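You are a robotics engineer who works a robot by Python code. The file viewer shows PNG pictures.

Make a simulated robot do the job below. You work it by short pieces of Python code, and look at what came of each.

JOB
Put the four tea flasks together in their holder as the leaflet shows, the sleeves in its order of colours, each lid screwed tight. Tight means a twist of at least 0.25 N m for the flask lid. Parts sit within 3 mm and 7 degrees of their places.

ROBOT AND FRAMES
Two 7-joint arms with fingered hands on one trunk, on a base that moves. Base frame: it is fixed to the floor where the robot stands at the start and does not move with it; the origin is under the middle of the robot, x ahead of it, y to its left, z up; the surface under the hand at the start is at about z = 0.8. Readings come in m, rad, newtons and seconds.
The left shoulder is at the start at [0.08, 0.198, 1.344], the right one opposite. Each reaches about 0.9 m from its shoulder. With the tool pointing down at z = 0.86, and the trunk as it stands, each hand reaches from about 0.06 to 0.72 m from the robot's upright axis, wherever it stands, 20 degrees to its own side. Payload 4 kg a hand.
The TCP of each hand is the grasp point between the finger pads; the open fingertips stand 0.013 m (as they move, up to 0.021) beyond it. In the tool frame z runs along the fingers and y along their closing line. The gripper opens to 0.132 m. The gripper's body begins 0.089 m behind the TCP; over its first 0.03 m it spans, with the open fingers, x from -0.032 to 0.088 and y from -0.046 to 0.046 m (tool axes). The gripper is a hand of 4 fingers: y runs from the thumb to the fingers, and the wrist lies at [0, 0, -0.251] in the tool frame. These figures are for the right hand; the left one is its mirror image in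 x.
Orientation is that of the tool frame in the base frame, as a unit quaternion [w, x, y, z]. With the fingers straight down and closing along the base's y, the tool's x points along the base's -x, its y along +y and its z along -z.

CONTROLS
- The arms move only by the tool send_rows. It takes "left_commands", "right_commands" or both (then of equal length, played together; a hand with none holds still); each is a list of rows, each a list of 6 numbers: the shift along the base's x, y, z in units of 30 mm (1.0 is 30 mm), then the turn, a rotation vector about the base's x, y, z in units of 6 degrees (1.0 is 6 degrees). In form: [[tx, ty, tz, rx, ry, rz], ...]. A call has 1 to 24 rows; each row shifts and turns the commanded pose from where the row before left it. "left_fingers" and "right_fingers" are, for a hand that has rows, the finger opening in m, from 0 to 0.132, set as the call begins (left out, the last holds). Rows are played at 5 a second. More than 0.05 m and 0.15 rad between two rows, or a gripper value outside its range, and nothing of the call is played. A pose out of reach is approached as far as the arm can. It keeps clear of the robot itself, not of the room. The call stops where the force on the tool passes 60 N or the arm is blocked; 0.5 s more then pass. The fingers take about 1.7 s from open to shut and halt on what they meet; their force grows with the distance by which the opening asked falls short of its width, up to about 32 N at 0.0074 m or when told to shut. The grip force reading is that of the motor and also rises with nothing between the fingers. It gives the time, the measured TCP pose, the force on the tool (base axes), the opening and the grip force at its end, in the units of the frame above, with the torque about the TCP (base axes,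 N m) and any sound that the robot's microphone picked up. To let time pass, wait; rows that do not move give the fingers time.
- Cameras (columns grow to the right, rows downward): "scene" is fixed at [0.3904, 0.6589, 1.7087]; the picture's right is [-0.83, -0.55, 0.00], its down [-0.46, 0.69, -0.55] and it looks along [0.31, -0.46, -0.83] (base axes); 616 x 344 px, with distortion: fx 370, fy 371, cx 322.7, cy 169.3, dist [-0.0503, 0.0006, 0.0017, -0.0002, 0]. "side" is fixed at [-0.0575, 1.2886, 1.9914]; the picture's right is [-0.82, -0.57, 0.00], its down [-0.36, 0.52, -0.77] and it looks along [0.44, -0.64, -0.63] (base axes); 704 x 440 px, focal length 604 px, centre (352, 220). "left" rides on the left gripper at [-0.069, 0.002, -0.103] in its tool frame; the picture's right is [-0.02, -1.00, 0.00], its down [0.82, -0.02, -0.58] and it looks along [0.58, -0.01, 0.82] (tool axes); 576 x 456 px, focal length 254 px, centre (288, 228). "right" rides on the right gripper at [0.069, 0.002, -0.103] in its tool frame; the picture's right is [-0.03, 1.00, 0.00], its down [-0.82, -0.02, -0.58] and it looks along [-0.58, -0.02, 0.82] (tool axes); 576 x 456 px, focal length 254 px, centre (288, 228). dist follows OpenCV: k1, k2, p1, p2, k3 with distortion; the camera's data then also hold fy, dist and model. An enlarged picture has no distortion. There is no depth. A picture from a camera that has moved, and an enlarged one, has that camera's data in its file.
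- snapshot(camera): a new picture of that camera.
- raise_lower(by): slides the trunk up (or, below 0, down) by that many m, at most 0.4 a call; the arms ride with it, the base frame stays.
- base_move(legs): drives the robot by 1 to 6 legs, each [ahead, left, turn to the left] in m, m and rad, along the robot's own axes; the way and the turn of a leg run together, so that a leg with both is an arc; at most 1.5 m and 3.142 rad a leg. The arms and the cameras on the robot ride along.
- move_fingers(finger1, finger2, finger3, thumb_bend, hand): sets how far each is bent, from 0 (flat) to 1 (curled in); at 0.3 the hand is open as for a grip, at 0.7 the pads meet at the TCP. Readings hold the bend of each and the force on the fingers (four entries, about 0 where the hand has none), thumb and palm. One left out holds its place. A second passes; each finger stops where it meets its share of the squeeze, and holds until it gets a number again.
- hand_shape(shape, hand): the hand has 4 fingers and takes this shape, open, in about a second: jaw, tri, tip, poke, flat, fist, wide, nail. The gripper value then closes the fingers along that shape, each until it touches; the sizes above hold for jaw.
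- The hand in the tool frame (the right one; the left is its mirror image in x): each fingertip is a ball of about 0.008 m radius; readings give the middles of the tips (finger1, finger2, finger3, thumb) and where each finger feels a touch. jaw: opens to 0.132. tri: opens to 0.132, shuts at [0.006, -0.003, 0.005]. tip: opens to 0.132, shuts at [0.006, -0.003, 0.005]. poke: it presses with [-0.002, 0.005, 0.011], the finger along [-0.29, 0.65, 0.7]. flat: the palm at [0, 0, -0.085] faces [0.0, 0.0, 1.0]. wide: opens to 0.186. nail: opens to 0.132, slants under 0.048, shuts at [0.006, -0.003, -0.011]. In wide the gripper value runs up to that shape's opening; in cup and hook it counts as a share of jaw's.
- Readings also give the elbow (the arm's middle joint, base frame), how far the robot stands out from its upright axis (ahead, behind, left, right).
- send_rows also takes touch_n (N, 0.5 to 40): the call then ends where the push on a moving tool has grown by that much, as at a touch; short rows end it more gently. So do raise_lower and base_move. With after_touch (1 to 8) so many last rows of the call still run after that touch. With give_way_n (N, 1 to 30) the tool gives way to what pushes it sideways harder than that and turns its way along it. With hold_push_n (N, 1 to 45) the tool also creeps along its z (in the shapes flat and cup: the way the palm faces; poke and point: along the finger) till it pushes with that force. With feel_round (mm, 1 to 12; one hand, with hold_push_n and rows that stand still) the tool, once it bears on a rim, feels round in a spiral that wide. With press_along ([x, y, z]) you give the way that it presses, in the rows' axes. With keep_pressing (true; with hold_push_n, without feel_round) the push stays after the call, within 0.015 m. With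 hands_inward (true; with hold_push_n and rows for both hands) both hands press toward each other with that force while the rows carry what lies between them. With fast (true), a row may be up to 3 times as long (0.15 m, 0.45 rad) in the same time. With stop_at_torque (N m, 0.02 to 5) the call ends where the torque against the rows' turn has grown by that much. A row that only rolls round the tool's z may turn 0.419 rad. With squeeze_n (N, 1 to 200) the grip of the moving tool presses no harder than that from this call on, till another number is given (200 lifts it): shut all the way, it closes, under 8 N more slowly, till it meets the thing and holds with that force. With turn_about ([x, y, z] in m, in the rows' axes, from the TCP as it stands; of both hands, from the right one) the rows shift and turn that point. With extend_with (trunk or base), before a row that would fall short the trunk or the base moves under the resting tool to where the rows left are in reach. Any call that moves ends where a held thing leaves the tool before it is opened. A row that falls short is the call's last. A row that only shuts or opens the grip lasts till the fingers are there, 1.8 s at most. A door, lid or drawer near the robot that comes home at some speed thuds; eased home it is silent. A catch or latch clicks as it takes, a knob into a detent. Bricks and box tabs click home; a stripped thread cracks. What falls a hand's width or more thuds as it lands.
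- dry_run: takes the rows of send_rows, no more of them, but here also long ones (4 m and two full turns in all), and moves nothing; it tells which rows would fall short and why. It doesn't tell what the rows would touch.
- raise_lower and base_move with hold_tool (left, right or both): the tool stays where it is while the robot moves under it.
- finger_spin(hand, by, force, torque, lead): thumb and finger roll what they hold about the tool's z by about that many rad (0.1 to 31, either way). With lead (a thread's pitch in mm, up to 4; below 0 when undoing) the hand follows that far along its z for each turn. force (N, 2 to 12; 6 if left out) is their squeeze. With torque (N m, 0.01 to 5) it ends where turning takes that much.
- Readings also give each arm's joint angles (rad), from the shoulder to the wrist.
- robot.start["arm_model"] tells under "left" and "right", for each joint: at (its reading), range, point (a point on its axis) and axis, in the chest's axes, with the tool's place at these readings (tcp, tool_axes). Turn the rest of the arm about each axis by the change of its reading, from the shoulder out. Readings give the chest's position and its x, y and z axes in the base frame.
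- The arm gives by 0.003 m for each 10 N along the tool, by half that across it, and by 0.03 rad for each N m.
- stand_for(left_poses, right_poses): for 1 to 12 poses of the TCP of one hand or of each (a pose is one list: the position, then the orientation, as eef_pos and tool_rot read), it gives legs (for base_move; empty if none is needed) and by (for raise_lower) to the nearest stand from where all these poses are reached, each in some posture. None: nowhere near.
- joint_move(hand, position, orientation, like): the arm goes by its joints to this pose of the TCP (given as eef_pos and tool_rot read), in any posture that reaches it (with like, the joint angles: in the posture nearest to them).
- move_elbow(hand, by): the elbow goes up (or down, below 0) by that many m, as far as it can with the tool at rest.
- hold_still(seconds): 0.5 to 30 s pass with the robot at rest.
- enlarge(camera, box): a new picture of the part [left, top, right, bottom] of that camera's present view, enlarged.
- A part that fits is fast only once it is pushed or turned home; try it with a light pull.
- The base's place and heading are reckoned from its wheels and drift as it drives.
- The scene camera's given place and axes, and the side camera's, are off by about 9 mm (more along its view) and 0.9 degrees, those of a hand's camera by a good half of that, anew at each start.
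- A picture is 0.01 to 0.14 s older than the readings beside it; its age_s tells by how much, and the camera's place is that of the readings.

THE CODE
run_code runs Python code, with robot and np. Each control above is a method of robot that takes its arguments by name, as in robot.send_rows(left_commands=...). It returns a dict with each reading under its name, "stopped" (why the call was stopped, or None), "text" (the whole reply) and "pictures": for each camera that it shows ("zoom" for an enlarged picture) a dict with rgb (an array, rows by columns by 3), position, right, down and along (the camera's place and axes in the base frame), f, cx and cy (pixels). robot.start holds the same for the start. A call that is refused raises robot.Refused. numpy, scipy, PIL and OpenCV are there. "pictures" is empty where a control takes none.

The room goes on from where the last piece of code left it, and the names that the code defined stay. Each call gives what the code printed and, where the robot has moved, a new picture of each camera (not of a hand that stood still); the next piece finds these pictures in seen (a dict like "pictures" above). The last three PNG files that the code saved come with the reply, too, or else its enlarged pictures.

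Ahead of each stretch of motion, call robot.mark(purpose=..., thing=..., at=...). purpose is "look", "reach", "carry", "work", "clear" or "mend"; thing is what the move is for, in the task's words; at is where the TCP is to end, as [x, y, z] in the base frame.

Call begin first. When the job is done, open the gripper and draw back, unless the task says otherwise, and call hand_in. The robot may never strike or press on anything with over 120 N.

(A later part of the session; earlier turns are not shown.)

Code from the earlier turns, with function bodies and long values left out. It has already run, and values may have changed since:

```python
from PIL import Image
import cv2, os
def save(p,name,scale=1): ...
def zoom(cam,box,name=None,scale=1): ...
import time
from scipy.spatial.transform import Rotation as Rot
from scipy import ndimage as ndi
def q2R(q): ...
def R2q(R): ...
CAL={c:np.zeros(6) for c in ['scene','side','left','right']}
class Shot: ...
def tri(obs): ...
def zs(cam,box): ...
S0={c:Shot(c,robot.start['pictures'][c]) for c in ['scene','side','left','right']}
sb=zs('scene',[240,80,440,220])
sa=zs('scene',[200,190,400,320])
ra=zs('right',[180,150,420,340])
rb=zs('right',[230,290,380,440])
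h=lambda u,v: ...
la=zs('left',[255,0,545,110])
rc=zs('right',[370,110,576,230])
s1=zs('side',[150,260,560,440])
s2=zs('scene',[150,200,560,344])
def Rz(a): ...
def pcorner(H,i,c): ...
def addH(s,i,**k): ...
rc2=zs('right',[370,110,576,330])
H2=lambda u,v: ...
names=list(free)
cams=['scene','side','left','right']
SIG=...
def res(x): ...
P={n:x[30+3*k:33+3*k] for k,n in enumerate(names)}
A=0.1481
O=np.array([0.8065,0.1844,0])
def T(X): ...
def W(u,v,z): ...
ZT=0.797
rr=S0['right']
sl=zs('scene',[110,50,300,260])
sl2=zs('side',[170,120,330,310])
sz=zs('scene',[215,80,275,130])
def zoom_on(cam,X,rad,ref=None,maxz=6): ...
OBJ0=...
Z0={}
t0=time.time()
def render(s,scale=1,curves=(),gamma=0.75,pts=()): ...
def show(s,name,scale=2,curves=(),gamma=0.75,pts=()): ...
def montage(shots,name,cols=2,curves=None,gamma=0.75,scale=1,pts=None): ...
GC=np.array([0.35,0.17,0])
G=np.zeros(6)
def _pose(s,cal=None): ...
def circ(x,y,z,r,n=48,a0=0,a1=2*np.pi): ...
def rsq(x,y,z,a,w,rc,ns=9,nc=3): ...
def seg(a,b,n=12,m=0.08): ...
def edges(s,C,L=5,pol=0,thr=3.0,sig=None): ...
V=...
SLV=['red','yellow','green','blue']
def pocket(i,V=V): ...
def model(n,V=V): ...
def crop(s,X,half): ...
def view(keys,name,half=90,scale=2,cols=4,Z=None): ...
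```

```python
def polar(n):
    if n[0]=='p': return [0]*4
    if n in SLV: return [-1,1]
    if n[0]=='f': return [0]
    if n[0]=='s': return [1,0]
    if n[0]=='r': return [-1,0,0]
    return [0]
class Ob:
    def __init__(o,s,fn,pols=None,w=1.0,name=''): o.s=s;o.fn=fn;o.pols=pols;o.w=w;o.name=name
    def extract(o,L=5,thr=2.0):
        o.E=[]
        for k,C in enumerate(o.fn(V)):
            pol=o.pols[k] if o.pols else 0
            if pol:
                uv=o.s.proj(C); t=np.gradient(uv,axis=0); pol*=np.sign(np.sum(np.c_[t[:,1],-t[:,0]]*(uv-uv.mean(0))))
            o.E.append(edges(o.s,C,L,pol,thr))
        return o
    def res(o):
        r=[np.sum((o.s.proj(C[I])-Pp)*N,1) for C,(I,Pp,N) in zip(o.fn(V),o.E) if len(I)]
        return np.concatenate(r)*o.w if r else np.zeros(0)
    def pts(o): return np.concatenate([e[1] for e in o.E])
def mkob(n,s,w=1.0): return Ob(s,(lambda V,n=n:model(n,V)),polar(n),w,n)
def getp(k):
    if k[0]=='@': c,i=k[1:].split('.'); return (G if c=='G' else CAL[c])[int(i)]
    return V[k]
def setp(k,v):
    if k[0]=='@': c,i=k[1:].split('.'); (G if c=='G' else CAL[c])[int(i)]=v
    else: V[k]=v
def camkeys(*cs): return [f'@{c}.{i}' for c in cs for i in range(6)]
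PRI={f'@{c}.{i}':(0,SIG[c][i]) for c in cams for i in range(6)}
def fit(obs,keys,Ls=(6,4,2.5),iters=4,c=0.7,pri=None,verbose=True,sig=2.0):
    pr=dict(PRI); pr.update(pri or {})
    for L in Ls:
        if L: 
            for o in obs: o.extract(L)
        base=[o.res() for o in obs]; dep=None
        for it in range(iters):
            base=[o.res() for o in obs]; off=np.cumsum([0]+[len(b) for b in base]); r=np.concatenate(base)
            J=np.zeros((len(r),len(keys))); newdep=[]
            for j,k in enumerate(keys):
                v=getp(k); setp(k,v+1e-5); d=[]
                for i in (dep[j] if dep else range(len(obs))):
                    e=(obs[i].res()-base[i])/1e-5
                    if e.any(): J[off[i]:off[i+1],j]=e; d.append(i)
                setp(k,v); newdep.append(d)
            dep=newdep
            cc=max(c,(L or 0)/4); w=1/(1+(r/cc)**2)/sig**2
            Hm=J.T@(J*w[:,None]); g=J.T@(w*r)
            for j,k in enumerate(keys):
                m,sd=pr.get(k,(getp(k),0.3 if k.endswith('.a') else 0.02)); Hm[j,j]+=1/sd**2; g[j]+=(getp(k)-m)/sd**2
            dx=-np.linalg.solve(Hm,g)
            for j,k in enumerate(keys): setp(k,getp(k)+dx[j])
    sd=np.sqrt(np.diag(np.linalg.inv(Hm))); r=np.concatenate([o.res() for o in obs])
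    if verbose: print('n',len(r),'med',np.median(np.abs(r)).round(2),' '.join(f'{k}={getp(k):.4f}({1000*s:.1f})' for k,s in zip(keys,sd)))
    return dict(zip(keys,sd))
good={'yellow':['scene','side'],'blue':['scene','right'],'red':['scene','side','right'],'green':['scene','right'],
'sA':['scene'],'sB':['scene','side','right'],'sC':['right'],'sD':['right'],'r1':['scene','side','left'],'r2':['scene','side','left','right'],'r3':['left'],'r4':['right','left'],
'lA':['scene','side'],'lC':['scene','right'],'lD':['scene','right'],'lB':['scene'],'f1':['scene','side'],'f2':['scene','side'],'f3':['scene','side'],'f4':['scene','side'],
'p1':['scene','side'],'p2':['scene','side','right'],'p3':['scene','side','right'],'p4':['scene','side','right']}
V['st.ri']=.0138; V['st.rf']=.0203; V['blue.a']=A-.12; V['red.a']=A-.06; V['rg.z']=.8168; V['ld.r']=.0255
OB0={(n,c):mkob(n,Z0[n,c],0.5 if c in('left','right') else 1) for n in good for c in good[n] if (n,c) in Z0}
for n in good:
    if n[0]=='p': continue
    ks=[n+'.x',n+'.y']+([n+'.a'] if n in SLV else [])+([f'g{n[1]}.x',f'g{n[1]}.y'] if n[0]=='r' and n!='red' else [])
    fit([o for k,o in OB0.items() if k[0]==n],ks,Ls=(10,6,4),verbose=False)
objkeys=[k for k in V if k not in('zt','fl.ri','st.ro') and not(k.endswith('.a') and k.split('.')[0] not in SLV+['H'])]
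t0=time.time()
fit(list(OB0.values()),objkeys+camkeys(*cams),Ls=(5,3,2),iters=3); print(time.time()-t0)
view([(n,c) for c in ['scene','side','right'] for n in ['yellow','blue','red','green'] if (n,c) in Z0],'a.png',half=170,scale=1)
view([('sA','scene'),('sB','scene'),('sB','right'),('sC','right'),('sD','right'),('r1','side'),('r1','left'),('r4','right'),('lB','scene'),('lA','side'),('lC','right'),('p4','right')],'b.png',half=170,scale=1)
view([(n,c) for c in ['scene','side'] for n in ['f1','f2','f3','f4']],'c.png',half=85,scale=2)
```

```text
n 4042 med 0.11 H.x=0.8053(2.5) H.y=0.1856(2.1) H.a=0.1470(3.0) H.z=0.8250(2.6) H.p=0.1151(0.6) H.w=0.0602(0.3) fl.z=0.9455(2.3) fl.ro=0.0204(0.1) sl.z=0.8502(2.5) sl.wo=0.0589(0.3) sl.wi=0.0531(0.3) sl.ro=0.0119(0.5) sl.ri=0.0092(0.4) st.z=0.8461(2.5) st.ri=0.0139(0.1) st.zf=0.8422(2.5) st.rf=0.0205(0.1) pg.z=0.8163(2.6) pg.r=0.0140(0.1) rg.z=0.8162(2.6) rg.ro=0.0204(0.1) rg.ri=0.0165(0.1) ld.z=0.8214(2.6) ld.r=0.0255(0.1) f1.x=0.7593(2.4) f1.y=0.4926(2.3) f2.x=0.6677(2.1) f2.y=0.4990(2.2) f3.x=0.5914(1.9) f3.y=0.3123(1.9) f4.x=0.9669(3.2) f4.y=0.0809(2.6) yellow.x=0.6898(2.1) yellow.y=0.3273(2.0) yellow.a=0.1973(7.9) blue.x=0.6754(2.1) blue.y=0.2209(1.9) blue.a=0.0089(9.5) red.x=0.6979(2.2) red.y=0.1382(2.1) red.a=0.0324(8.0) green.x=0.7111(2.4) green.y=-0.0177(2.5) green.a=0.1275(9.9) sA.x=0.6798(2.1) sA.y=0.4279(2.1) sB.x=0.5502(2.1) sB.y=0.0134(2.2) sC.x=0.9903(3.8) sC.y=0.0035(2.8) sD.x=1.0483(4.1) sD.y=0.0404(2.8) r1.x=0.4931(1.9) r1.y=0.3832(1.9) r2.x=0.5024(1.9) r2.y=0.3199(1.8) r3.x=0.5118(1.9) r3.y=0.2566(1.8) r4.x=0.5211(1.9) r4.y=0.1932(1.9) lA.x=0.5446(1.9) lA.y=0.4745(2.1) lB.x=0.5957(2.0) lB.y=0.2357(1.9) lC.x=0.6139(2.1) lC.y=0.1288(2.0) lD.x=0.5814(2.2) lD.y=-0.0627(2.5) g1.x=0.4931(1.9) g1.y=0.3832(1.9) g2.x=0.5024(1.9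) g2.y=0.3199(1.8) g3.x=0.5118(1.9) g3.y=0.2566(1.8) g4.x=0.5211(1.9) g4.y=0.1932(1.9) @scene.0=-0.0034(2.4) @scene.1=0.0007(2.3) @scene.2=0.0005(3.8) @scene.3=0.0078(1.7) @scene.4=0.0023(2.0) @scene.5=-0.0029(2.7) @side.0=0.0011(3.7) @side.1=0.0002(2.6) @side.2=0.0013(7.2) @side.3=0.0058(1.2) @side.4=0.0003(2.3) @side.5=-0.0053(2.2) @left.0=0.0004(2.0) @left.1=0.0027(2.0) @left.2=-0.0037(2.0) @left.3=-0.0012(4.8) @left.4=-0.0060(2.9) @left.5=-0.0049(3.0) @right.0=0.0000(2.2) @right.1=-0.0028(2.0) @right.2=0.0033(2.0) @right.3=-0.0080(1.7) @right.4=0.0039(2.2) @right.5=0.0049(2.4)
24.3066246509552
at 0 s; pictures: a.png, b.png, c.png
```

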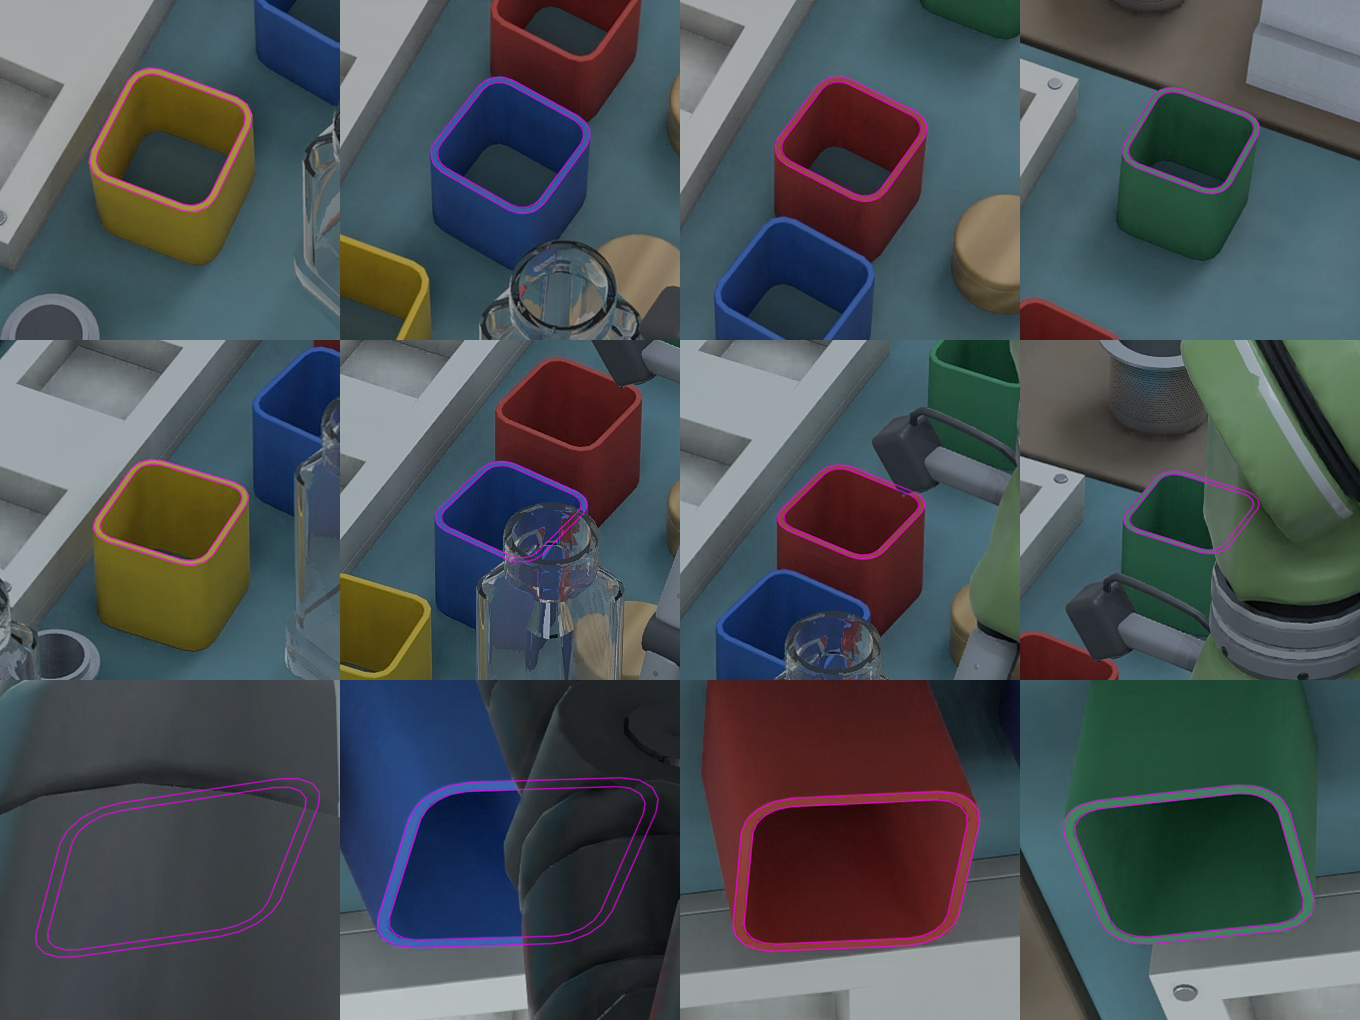

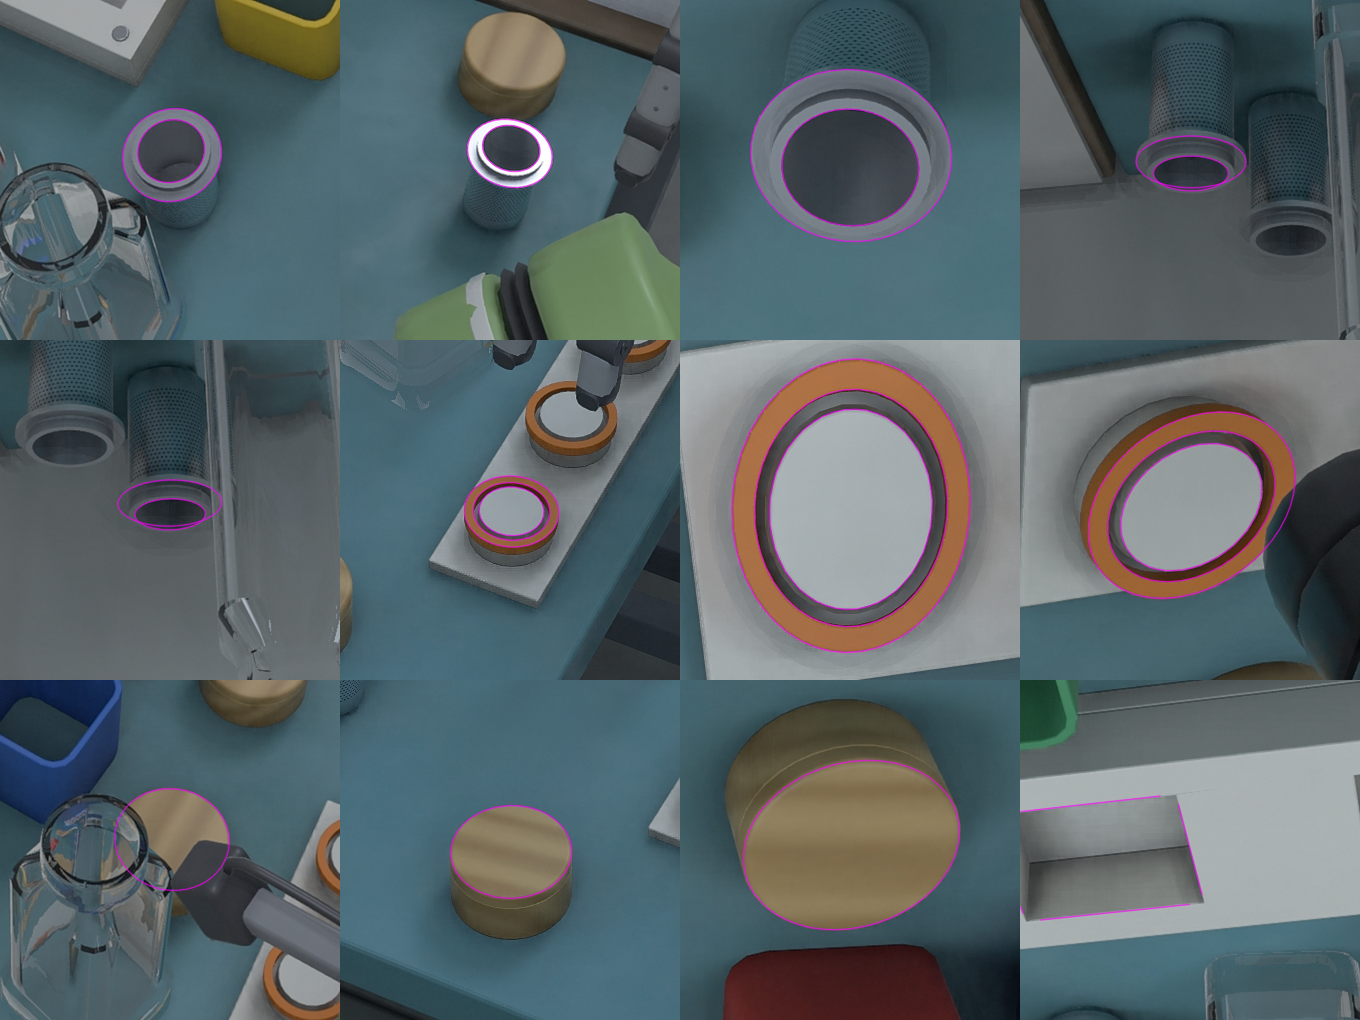

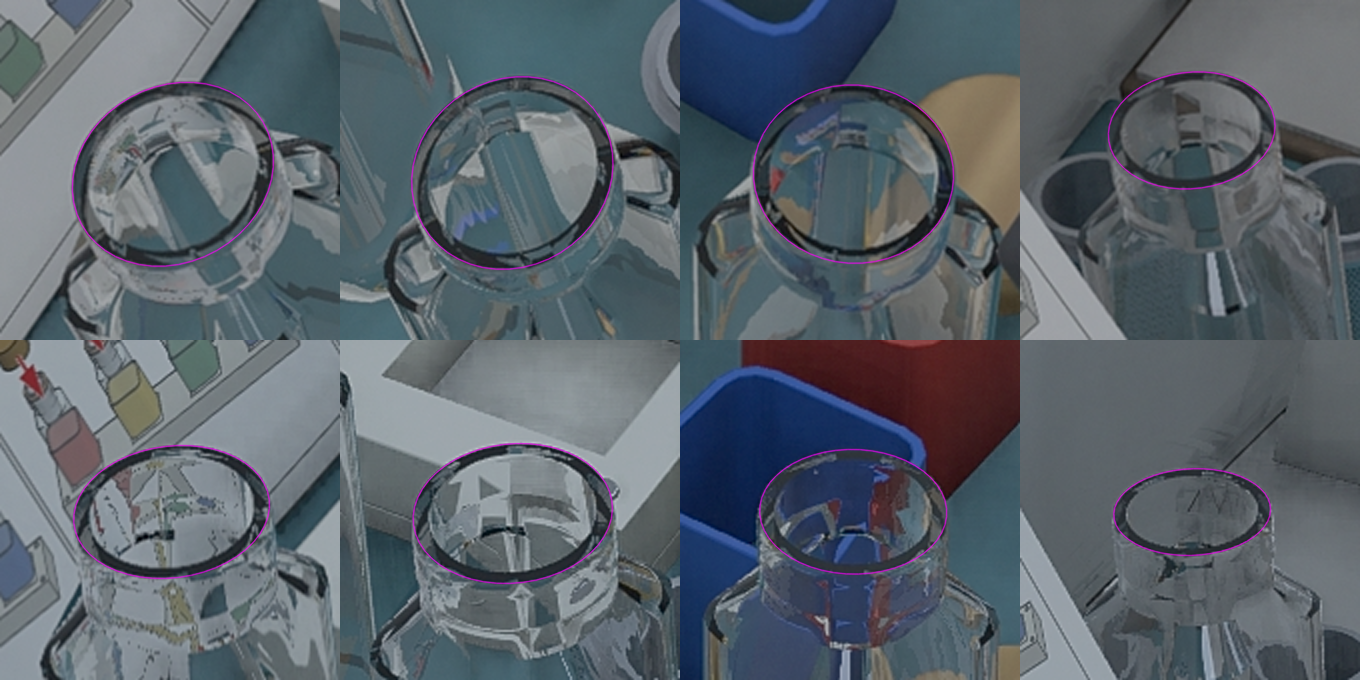

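```python
O=np.array([V['H.x'],V['H.y'],0]); A=V['H.a']
V.update({'zt':.7915,'fl.wf':.057,'fl.rf':.011,'fl.hf':.022,'fl.wb':.051,'fl.rb':.008,'fl.zs':.912})
def flaskwire(x,y,z0,a,V=V,R=None):
    H=V['fl.z']-V['zt']; hs=V['fl.zs']-V['zt']
    C=[rsq(0,0,0,0,V['fl.wf'],V['fl.rf']),rsq(0,0,V['fl.hf'],0,V['fl.wf'],V['fl.rf']),rsq(0,0,hs,0,V['fl.wb'],V['fl.rb']),circ(0,0,H,V['fl.ro'])]
    R=Rz(a) if R is None else R
    return [c@R.T+[x,y,z0] for c in C]
def fw(n): return flaskwire(V[n+'.x'],V[n+'.y'],V['zt'],V[n+'.a'])
# table height from sleeve bottoms
def arc_near(C,s,frac=0.0):
    c=C.mean(0); d=s.pose()[0]-c; d[2]=0; d/=np.linalg.norm(d); t=np.gradient(C,axis=0); nn=np.c_[t[:,1],-t[:,0]]; nn/=np.linalg.norm(nn,axis=1)[:,None]
    return nn@d[:2]>frac
obs=[]
for n,c in [('yellow','side'),('yellow','scene'),('green','scene'),('red','right'),('green','right')]:
    s=Z0[n,c]; m=arc_near(rsq(V[n+'.x'],V[n+'.y'],V['zt'],V[n+'.a'],V['sl.wo'],V['sl.ro']),s,0.4)
    obs.append(Ob(s,lambda V,n=n,m=m:[rsq(V[n+'.x'],V[n+'.y'],V['zt'],V[n+'.a'],V['sl.wo'],V['sl.ro'])[m]]))
fit(obs,['zt'],Ls=(10,5,3))
for n,a in [('f1',.1),('f2',-.05),('f3',-.15),('f4',0)]: V[n+'.a']=A+a
montage([Z0['f1','side'],Z0['f2','side'],Z0['f3','side'],Z0['f4','right']],'a.png',2,[fw(n) for n in ['f1','f2','f3','f4']])
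montage([Z0[n,'scene'] for n in ['f1','f2','f3','f4']],'b.png',2,[fw(n) for n in ['f1','f2','f3','f4']])
show(Z0['f4','right'],'c.png',2)
```

```text
n 86 med 0.22 zt=0.7953(0.1)
at 0 s; pictures: a.png, b.png, c.png
```

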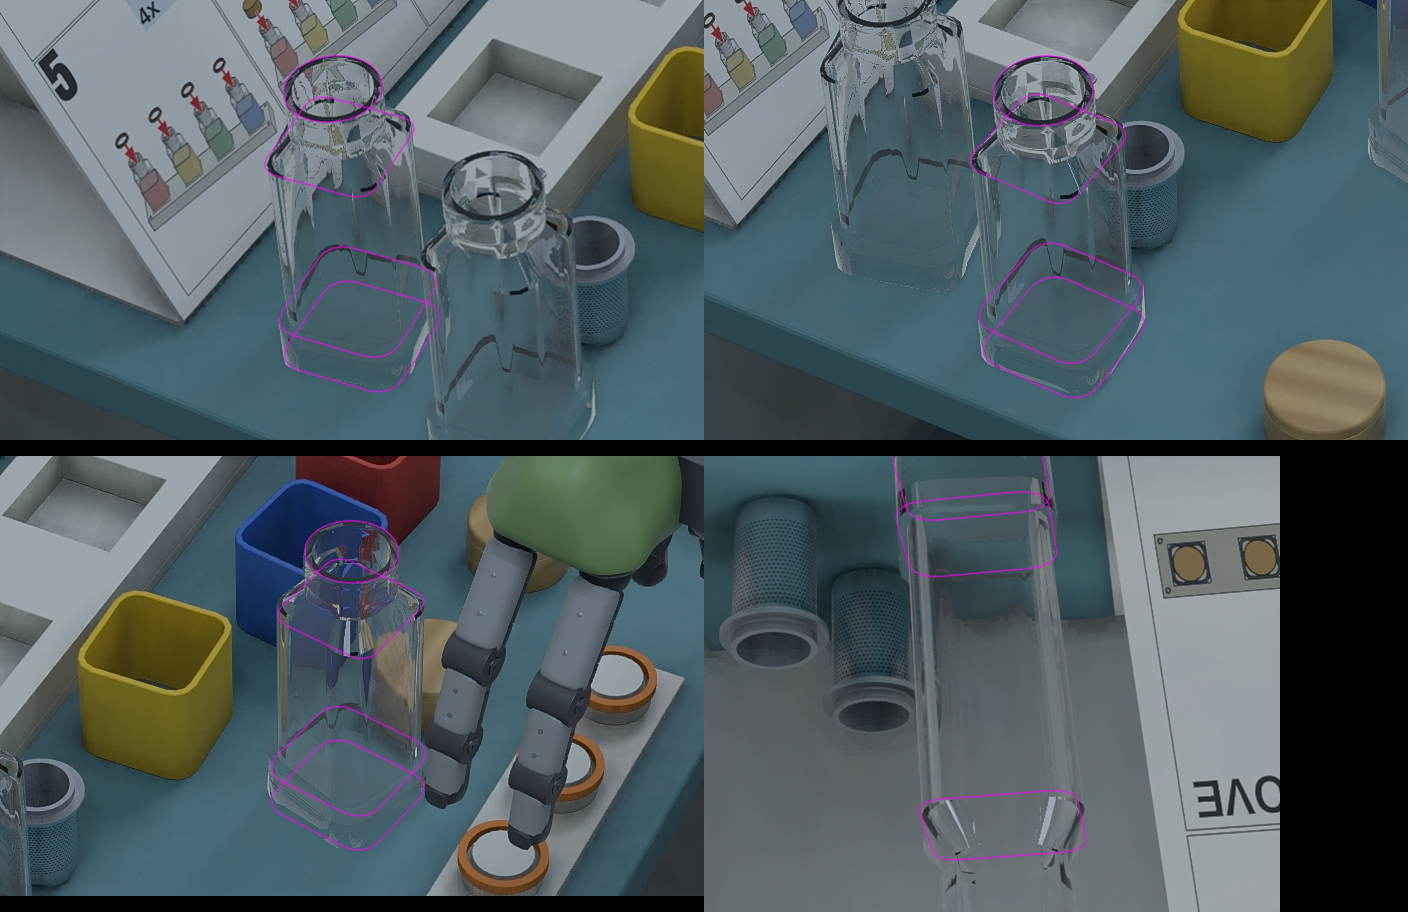

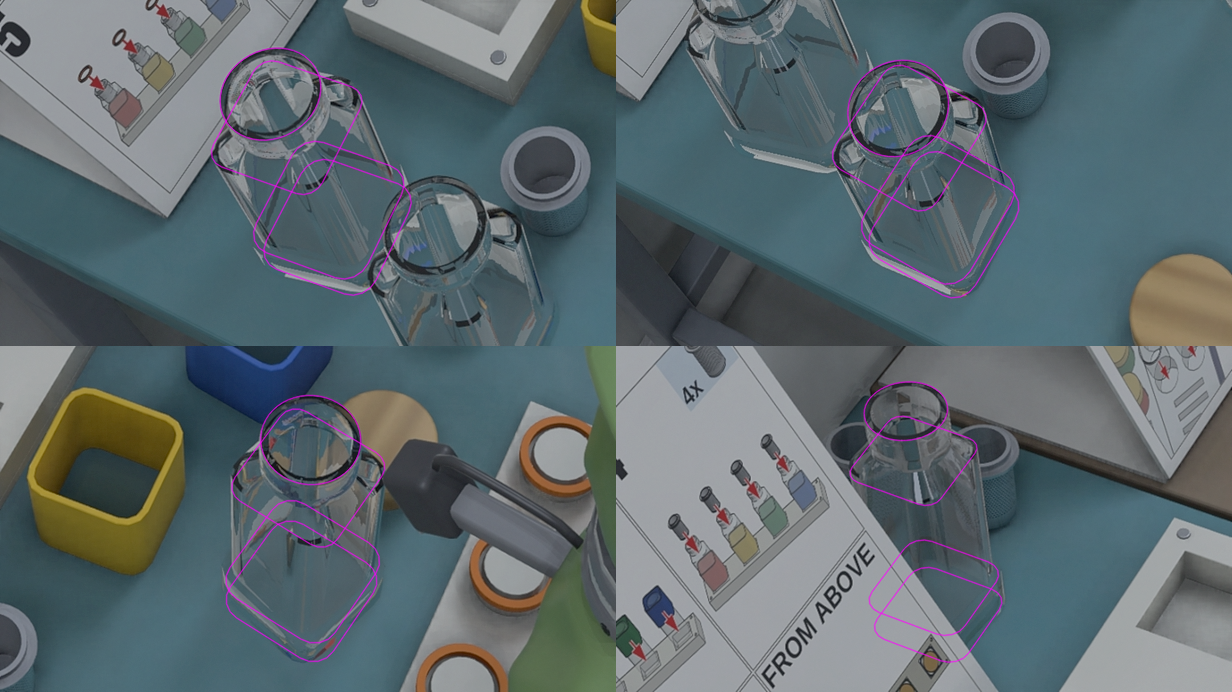

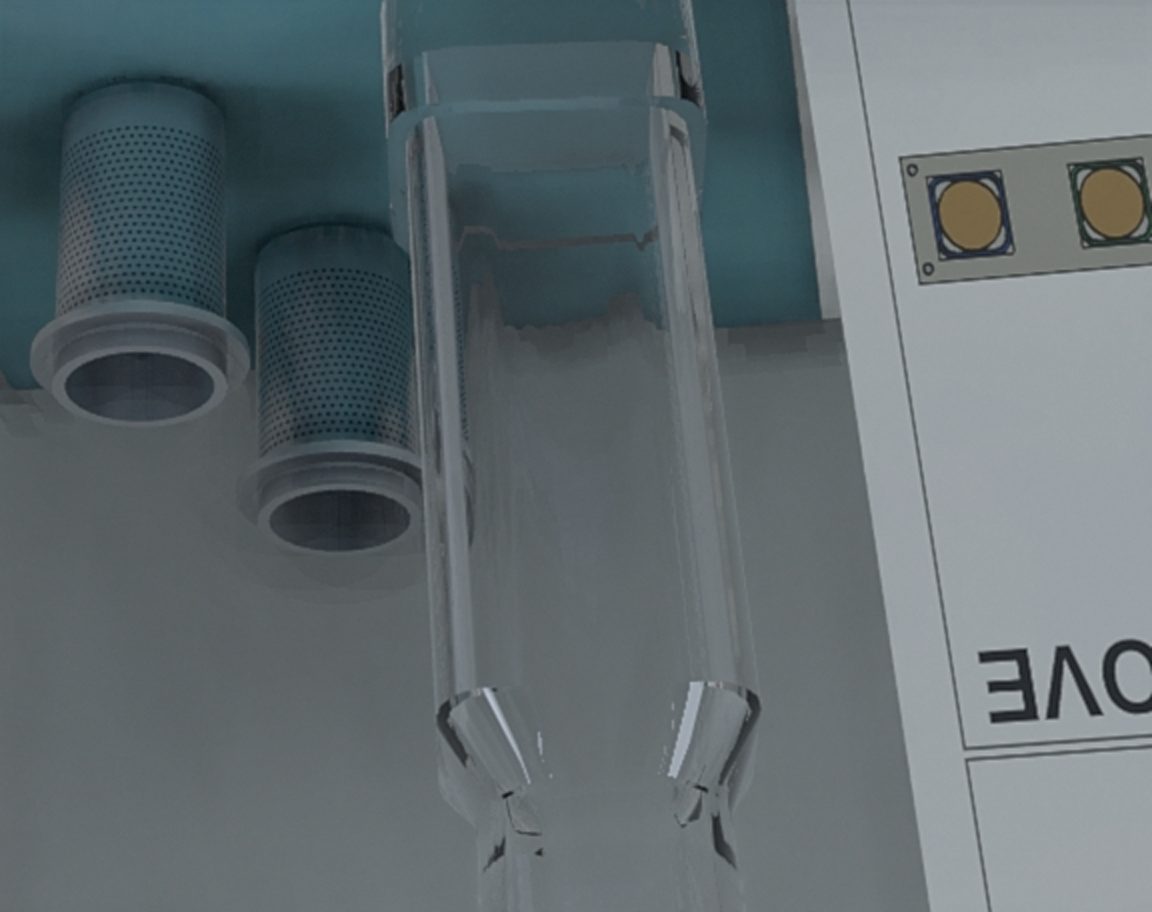

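```python
AM=robot.start['arm_model']
def fk(hand,q,full=False):
    m=AM[hand]; Rm=np.eye(3); t=np.zeros(3); pts=[]; ax=[]
    for i in range(7):
        a=np.array(m['axis'][i]); a=a/np.linalg.norm(a); p=np.array(m['point'][i])
        pts.append(Rm@p+t); ax.append(Rm@a)
        Q=Rot.from_rotvec(a*(q[i]-m['at'][i])).as_matrix()
        t=Rm@(p-Q@p)+t; Rm=Rm@Q
    X=Rm@np.array(m['tcp'])+t; Rt=Rm@np.array(m['tool_axes']).T
    return (X,Rt,np.array(pts),np.array(ax)) if full else (X,Rt)
def ik(hand,X,R,q0,it=60):
    lo,hi=np.array(AM[hand]['range']).T; q=np.clip(np.array(q0,float),lo,hi)
    for _ in range(it):
        x,Rt,p,a=fk(hand,q,True)
        e=np.r_[X-x,0.25*Rot.from_matrix(R@Rt.T).as_rotvec()]
        if np.linalg.norm(e)<2e-4: break
        J=np.r_[np.cross(a,x-p).T,0.25*a.T]
        act=np.ones(7)
        for _ in range(3):
            Ja=J*act; dq=Ja.T@np.linalg.solve(Ja@Ja.T+1e-4*np.eye(6),e)
            bad=((q<=lo+1e-6)&(dq<0))|((q>=hi-1e-6)&(dq>0))
            if not bad.any(): break
            act[bad]=0
        q=np.clip(q+dq*min(1,0.3/(np.abs(dq).max()+1e-9)),lo,hi)
    return q,np.linalg.norm(e)
def Rtool(hand,psi,A_=None):
    """fingers down; psi=0: closing along the holder, camera on the robot's side"""
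    a=(A if A_ is None else A_)+psi
    return Rz(a)@(np.diag([-1.,1,-1]) if hand=='right' else np.diag([1.,-1,-1]))
def tryp(hand,u,v,z,psi,ub,vb,zc,q0=None):
    X=np.array([u-ub-0.004,v-vb,z-zc]); q,e=ik(hand,X,Rtool(hand,psi,0),AM[hand]['at'] if q0 is None else q0)
    return q,e
qL=np.array(AM['left']['at']); qL[6]-=np.pi
tests=[('right','sD',.219,-.18,.85,0),('right','sD up',.219,-.18,.93,0),('right','sD90',.219,-.18,.85,1.57),('right','f4',.143,-.127,.90,1.57),('right','f4 up',.143,-.127,1.0,1.57),
('right','p3',0,-.0575,.9,0),('right','p3hi',0,-.0575,1.03,0),('right','p1hi',0,.1725,1.03,0),('right','p4',0,-.1725,.9,0),('right','sB',-.2775,-.1325,.85,0),('right','lD',-.258,-.212,.82,0),('right','r4',-.28,.05,.82,0),('right','r3',-.28,.114,.82,0),('right','r1',-.28,.242,.82,0),('right','f3',-.193,.156,.9,0),
('left','f1',0,.312,.9,0),('left','p1',0,.1725,.9,0),('left','p2',0,.0575,1.03,0),('left','r1',-.28,.242,.82,0),('left','r2',-.28,.178,.82,0),('left','r1hi',-.28,.242,.92,0),('left','lA',-.215,.324,.82,0),('left','lB',-.2,.081,.82,0)]
for ub,zc in [(-.46,1.343),(-.45,1.343),(-.46,1.30)]:
    print(ub,zc)
    for hnd,n,u,v,z,psi in tests:
        q,e=tryp(hnd,u,v,z,psi,ub,.06,zc,qL if hnd=='left' else None)
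        p=fk(hnd,q,True)[2]
        print(' ',hnd,n,np.round(e*1000,1),np.round(q,2),'elbow',np.round(p[3]+[ub,.06,zc],2))
```

```text
-0.46 1.343
  right sD 0.2 [ 0.07  1.08 -0.09  0.36  2.66  1.62  1.02] elbow [-0.07 -0.16  1.2 ]
  right sD up 0.0 [0.07 0.84 0.27 0.55 2.45 2.05 0.81] elbow [-0.09 -0.16  1.19]
  right sD90 0.1 [ 0.07  1.09 -0.04  0.26  2.68  1.56 -0.53] elbow [-0.07 -0.16  1.21]
  right f4 0.1 [-0.02  0.27  0.91  0.5   2.43  2.08 -0.68] elbow [-0.17 -0.13  1.15]
  right f4 up 0.0 [-0.02  0.29  1.23  0.31  2.29  2.31 -0.82] elbow [-0.17 -0.13  1.21]
  right p3 0.2 [-0.21 -0.27  0.95  1.26  2.13  2.53  0.77] elbow [-0.29 -0.12  1.07]
  right p3hi 0.9 [-0.21 -0.43  1.66  0.83  1.84  2.86  0.49] elbow [-0.28 -0.12  1.17]
  right p1hi 0.0 [-0.69  0.19  1.12  0.75  1.85  2.86  0.97] elbow [-0.23 -0.01  1.17]
  right p4 0.0 [ 0.09 -0.35  1.07  1.19  2.18  2.46  0.52] elbow [-0.3  -0.15  1.08]
  right sB 0.0 [-0.06 -1.05  0.47  2.27  2.42  2.1   0.92] elbow [-0.59 -0.15  1.1 ]
  right lD 0.1 [ 0.55 -1.    0.65  2.01  2.46  2.03  0.35] elbow [-0.52 -0.05  1.08]
  right r4 0.0 [-1.09 -0.58  0.37  2.03  2.3   2.3   1.82] elbow [-0.42 -0.22  1.03]
  right r3 0.0 [-1.2  -0.39  0.36  1.89  2.26  2.37  1.89] elbow [-0.39 -0.17  1.02]
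  right r1 0.0 [-1.32  0.04  0.26  1.54  2.28  2.33  2.03] elbow [-0.36 -0.05  1.03]
  right f3 0.1 [-1.01 -0.31  0.78  1.55  1.96  2.73  1.4 ] elbow [-0.35 -0.09  1.05]
  left f1 0.0 [ 0.15 -0.35  1.08  1.17  0.95 -2.45 -0.77] elbow [-0.3   0.27  1.09]
  left p1 0.2 [-0.22 -0.39  1.21  1.03  0.88 -2.36 -0.47] elbow [-0.3   0.24  1.1 ]
  left p2 0.0 [-0.48 -0.2   1.53  0.7   1.23 -2.79  0.14] elbow [-0.26  0.19  1.18]
  left r1 0.0 [-0.15 -1.1   0.55  2.12  0.62 -1.92 -0.8 ] elbow [-0.59  0.29  1.1 ]
  left r2 0.2 [-0.68 -1.07  0.67  2.02  0.65 -1.97 -0.25] elbow [-0.52  0.37  1.09]
  left r1hi 0.0 [-0.14 -1.12  0.61  2.41  0.95 -2.45 -0.48] elbow [-0.58  0.29  1.11]
  left lA 0.0 [ 0.39 -0.88  0.66  1.93  0.73 -2.12 -1.24] elbow [-0.5   0.21  1.06]
  left lB 0.0 [-0.78 -0.83  1.01  1.51  0.71 -2.08 -0.08] elbow [-0.42  0.3   1.07]
-0.45 1.343
  right sD 0.2 [0.07 0.9  0.06 0.5  2.6  1.75 0.96] elbow [-0.08 -0.16  1.17]
  right sD up 0.1 [0.07 0.76 0.34 0.6  2.42 2.1  0.78] elbow [-0.09 -0.16  1.18]
  right sD90 0.0 [ 0.07  0.88  0.22  0.29  2.64  1.66 -0.57] elbow [-0.08 -0.16  1.19]
  right f4 0.1 [-0.02  0.21  0.96  0.53  2.42  2.1  -0.7 ] elbow [-0.17 -0.13  1.15]
  right f4 up 0.0 [-0.02  0.23  1.28  0.33  2.28  2.33 -0.83] elbow [-0.16 -0.13  1.21]
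  right p3 0.0 [-0.22 -0.31  0.97  1.29  2.13  2.54  0.77] elbow [-0.29 -0.12  1.07]
  right p3hi 4.6 [-0.22 -0.48  1.66  0.89  1.84  2.86  0.49] elbow [-0.28 -0.12  1.16]
  right p1hi 0.0 [-0.7   0.15  1.17  0.74  1.85  2.86  0.98] elbow [-0.22 -0.01  1.17]
  right p4 0.1 [ 0.09 -0.4   1.09  1.22  2.18  2.47  0.52] elbow [-0.3  -0.15  1.08]
  right sB 0.1 [-0.07 -1.07  0.44  2.3   2.44  2.07  0.94] elbow [-0.59 -0.15  1.1 ]
  right lD 0.1 [ 0.59 -1.03  0.63  2.03  2.47  2.01  0.32] elbow [-0.52 -0.04  1.09]
  right r4 0.0 [-1.13 -0.58  0.35  2.05  2.31  2.29  1.87] elbow [-0.41 -0.23  1.03]
  right r3 0.0 [-1.24 -0.39  0.34  1.91  2.25  2.37  1.92] elbow [-0.38 -0.17  1.02]
  right r1 0.0 [-1.34  0.03  0.25  1.56  2.28  2.33  2.05] elbow [-0.35 -0.05  1.02]
  right f3 0.1 [-1.03 -0.33  0.78  1.57  1.96  2.74  1.42] elbow [-0.34 -0.09  1.05]
  left f1 0.0 [ 0.15 -0.39  1.1   1.2   0.95 -2.46 -0.77] elbow [-0.3   0.27  1.08]
  left p1 0.0 [-0.22 -0.43  1.23  1.06  0.88 -2.36 -0.46] elbow [-0.3   0.24  1.1 ]
  left p2 0.0 [-0.49 -0.24  1.55  0.74  1.26 -2.82  0.18] elbow [-0.26  0.19  1.17]
  left r1 0.0 [-0.16 -1.11  0.51  2.16  0.61 -1.9  -0.8 ] elbow [-0.58  0.29  1.11]
  left r2 0.0 [-0.73 -1.08  0.64  2.05  0.64 -1.96 -0.2 ] elbow [-0.51  0.38  1.1 ]
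  left r1hi 0.0 [-0.16 -1.11  0.54  2.47  0.94 -2.43 -0.47] elbow [-0.58  0.29  1.11]
  left lA 0.1 [ 0.42 -0.9   0.63  1.96  0.72 -2.11 -1.27] elbow [-0.5   0.2   1.07]
  left lB 0.0 [-0.81 -0.84  0.99  1.54  0.71 -2.09 -0.05] elbow [-0.42  0.3   1.07]
-0.46 1.3
  right sD 0.1 [0.07 0.89 0.14 0.52 2.53 1.89 0.89] elbow [-0.09 -0.16  1.14]
  right sD up 0.2 [0.07 0.82 0.39 0.55 2.37 2.2  0.73] elbow [-0.09 -0.16  1.16]
  right sD90 0.0 [ 0.07  0.87  0.33  0.27  2.59  1.78 -0.62] elbow [-0.08 -0.16  1.17]
  right f4 0.0 [-0.02  0.26  1.06  0.44  2.37  2.19 -0.75] elbow [-0.17 -0.13  1.13]
  right f4 up 0.0 [-0.02  0.34  1.33  0.2   2.24  2.39 -0.88] elbow [-0.16 -0.13  1.2 ]
  right p3 0.0 [-0.21 -0.34  1.19  1.14  2.03  2.65  0.67] elbow [-0.29 -0.12  1.06]
  right p3hi 30.6 [-0.21 -0.41  1.66  0.89  1.84  2.86  0.49] elbow [-0.28 -0.12  1.13]
  right p1hi 0.0 [-0.69  0.21  1.35  0.5   1.85  2.86  0.97] elbow [-0.23 -0.01  1.17]
  right p4 0.0 [ 0.09 -0.42  1.29  1.09  2.09  2.58  0.43] elbow [-0.3  -0.15  1.07]
  right sB 0.1 [-0.06 -1.13  0.61  2.32  2.32  2.27  0.81] elbow [-0.59 -0.15  1.07]
  right lD 0.1 [ 0.55 -1.11  0.81  2.04  2.38  2.17  0.26] elbow [-0.52 -0.05  1.05]
  right r4 0.1 [-1.09 -0.63  0.5   2.07  2.13  2.54  1.65] elbow [-0.42 -0.21  0.99]
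  right r3 0.0 [-1.2  -0.45  0.53  1.9   2.08  2.6   1.7 ] elbow [-0.39 -0.16  0.98]
  right r1 0.1 [-1.32  0.01  0.37  1.58  2.11  2.56  1.86] elbow [-0.36 -0.04  0.99]
  right f3 0.0 [-1.01 -0.45  1.13  1.37  1.87  2.83  1.31] elbow [-0.35 -0.09  1.04]
  left f1 0.0 [ 0.15 -0.41  1.3   1.07  1.04 -2.57 -0.68] elbow [-0.3   0.27  1.07]
  left p1 0.1 [-0.22 -0.44  1.4   0.95  0.96 -2.47 -0.39] elbow [-0.3   0.24  1.08]
  left p2 8.6 [-0.48 -0.15  1.66  0.56  1.3  -2.86  0.21] elbow [-0.25  0.19  1.16]
  left r1 0.0 [-0.15 -1.11  0.56  2.26  0.73 -2.12 -0.7 ] elbow [-0.59  0.29  1.06]
  left r2 0.1 [-0.67 -1.12  0.73  2.12  0.75 -2.15 -0.15] elbow [-0.52  0.37  1.06]
  left r1hi 0.0 [-0.14 -1.15  0.73  2.47  1.25 -2.82 -0.17] elbow [-0.57  0.28  1.06]
  left lA 0.0 [ 0.39 -0.96  0.81  1.97  0.83 -2.29 -1.13] elbow [-0.5   0.21  1.03]
  left lB 0.0 [-0.78 -0.89  1.12  1.55  0.81 -2.25  0.01] elbow [-0.42  0.3   1.04]
at 0 s; pictures: none, as the robot has not moved
```

```python
print('skirting floor edge',[T(s1.onz(H2(*u),0)) for u in [(303,797),(480,551)]])
print('skirting top',[(z,T(s1.onz(H2(*u),z))) for u in [(266,772),(447,535),(178,872)] for z in (.06,.08,.1)])
print('scene',[(z,T(s2.onz(H2(*u),z))) for u in [(100,690),(195,535),(72,688),(180,515)] for z in (0,.08)])
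XL=np.array(robot.start['left_eef_pos'])
ha=zoom_on('scene',XL+[0,0,.14],.16,S0['scene']); hb=zoom_on('side',XL+[0,0,.14],.19,S0['side'])
def handwire(X):
    return [circ(X[0],X[1],X[2]+z,r) for z,r in [(.089,.046),(.15,.046),(.2,.05),(.251,.06),(.3,.06)]]+[np.array([X+[-.05,0,z],X+[-.032,0,z],X+[0,0,z]]) for z in (.12,.14)]
show(ha,'a.png',2,handwire(XL)); show(hb,'b.png',2,handwire(XL))
```

```text
skirting floor edge [array([0.2528, 0.2402, 0.    ]), array([ 0.2549, -0.1374,  0.    ])]
skirting top [(0.06, array([0.2769, 0.262 , 0.06  ])), (0.08, array([0.2669, 0.2719, 0.08  ])), (0.1, array([0.2569, 0.2818, 0.1   ])), (0.06, array([ 0.2738, -0.0999,  0.06  ])), (0.08, array([ 0.2638, -0.0863,  0.08  ])), (0.1, array([ 0.2538, -0.0726,  0.1   ])), (0.06, array([0.2887, 0.3987, 0.06  ])), (0.08, array([0.2786, 0.4072, 0.08  ])), (0.1, array([0.2684, 0.4156, 0.1   ]))]
scene [(0, array([0.2677, 0.6005, 0.    ])), (0.08, array([0.2393, 0.5973, 0.08  ])), (0, array([0.2675, 0.3685, 0.    ])), (0.08, array([0.2391, 0.3761, 0.08  ])), (0, array([0.3049, 0.6153, 0.    ])), (0.08, array([0.2748, 0.6113, 0.08  ])), (0, array([0.3052, 0.3537, 0.    ])), (0.08, array([0.2751, 0.362 , 0.08  ]))]
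at 0 s; pictures: a.png, b.png
```

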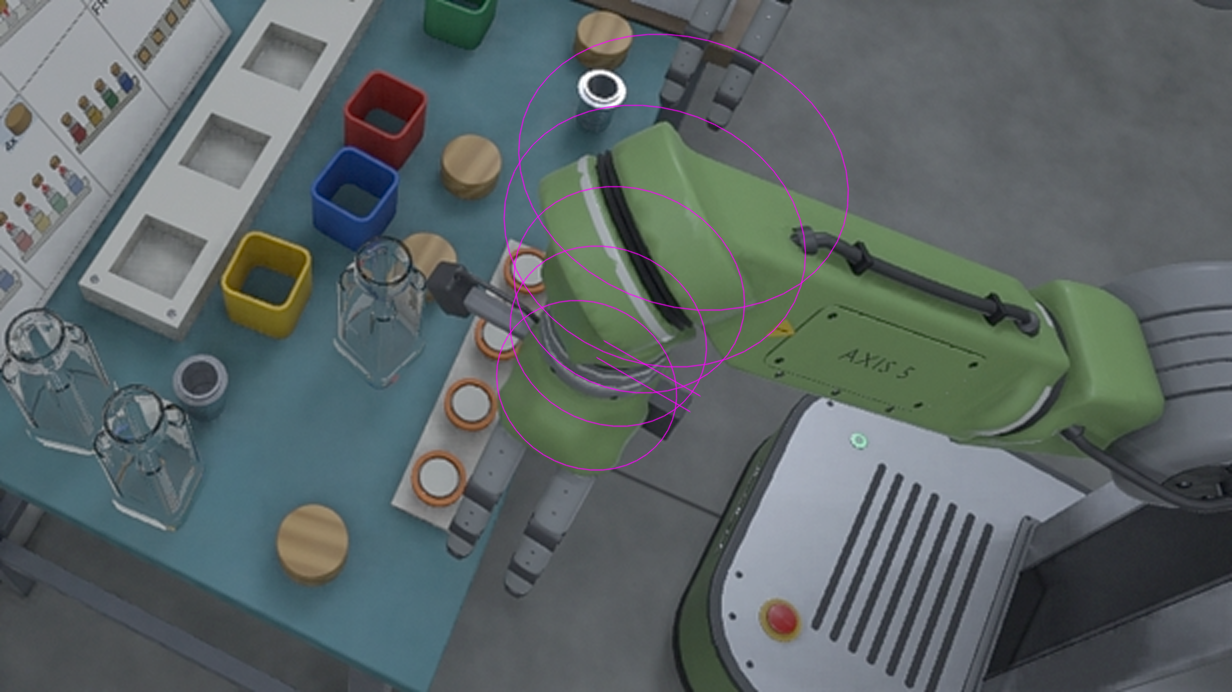

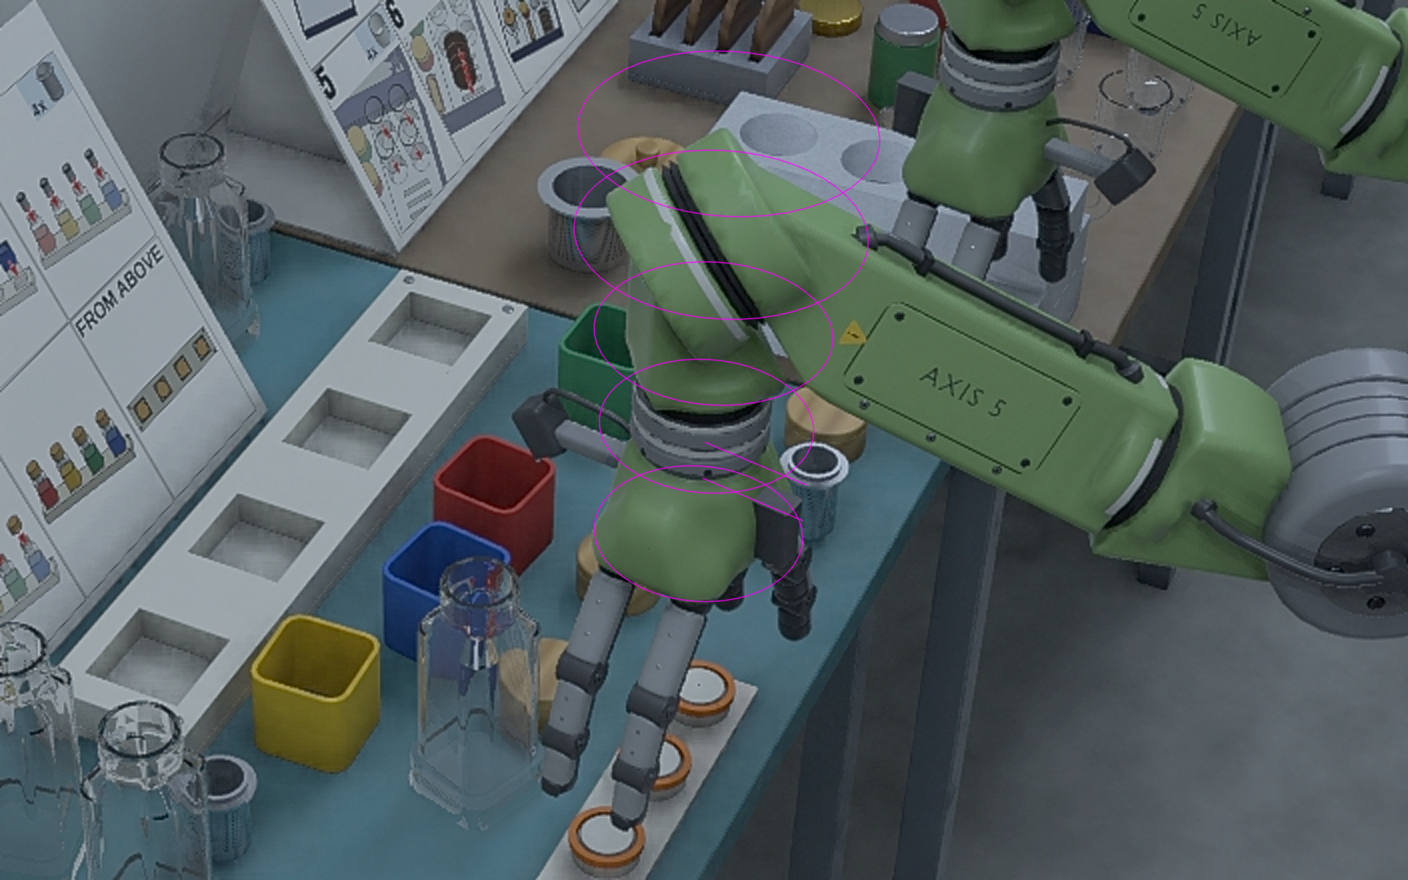

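```python
st=robot.start['robot x, y, heading']; th=A-st[2]
tgt=W(-0.58,0.058,0); d=Rz(-st[2])[:2,:2]@(tgt[:2]-np.array(st[:2]))
Vm=np.array([[np.sin(th),-(1-np.cos(th))],[1-np.cos(th),np.sin(th)]])/th
leg=np.linalg.solve(Vm,d); print(leg,th,W(-0.46,.058,0))
robot.mark(purpose='reach',thing='tea flasks',at=[float(k) for k in W(-0.04,0.45,1.03)])
R_=robot.base_move(legs=[[float(leg[0]),float(leg[1]),float(th)],[0.12,0,0]])
print(R_['text'])
```

```text
[0.2359 0.1381] 0.14598701227332328 [0.3417 0.1756 0.    ]
t: 3.6
left_eef_pos: [0.698, 0.6278, 1.0329]
left_tool_rot: [-0.001, -0.075, 0.997, 0.0]
left_contact_force: [-0.7, 0.0, 1.1]
left_wrist_torque: [0.0, 0.01, -0.04]
left_finger_gap: 0.1323
left_grip_force: 0.0
left_shape: jaw
left_bend: [0.3, 0.3, 0.3, 0.3]
left_finger forces: [0.0, 0.1, 0.0, 0.0, 0.0, 0.0]
left_fingertips: [[-0.0177, 0.0737, 0.0057], [0.0182, 0.0738, 0.005], [0.0175, -0.0735, 0.0054], [-0.0178, -0.0735, 0.0043]]
left_joint angles: [0.522, -0.405, 1.669, 0.799, 1.297, -2.862, 2.344]
left_elbow: [0.4703, 0.4437, 1.1768]
right_eef_pos: [0.7886, 0.2746, 1.0113]
right_tool_rot: [-0.001, -0.075, 0.997, -0.001]
right_contact_force: [0.7, 0.2, 0.0]
right_wrist_torque: [0.0, 0.01, 0.01]
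right_finger_gap: 0.132
right_grip_force: 0.2
right_shape: jaw
right_bend: [0.3, 0.3, 0.3, 0.3]
right_finger forces: [0.0, 0.0, 0.0, 0.0, 0.0, 0.1]
right_fingertips: [[0.0178, 0.0742, 0.0048], [-0.018, 0.0742, 0.0045], [-0.0179, -0.0743, 0.0048], [0.0175, -0.074, 0.0048]]
right_joint angles: [-0.546, -0.098, 1.318, 0.841, 1.843, 2.862, 0.82]
right_elbow: [0.566, 0.0897, 1.1506]
trunk travel left (down, up): [-0.753, 0.087]
robot x, y, heading: [0.3404, 0.1698, 0.153]
stands out: [0.52, 0.275, 0.477, 0.29]
chest position: [0.3433, 0.1755, 1.344]
chest axes: [[0.9886, 0.1504, -0.003], [-0.1504, 0.9886, -0.001], [0.0029, 0.0014, 1.0]]
at 4 s; pictures: scene, right, left, side
```

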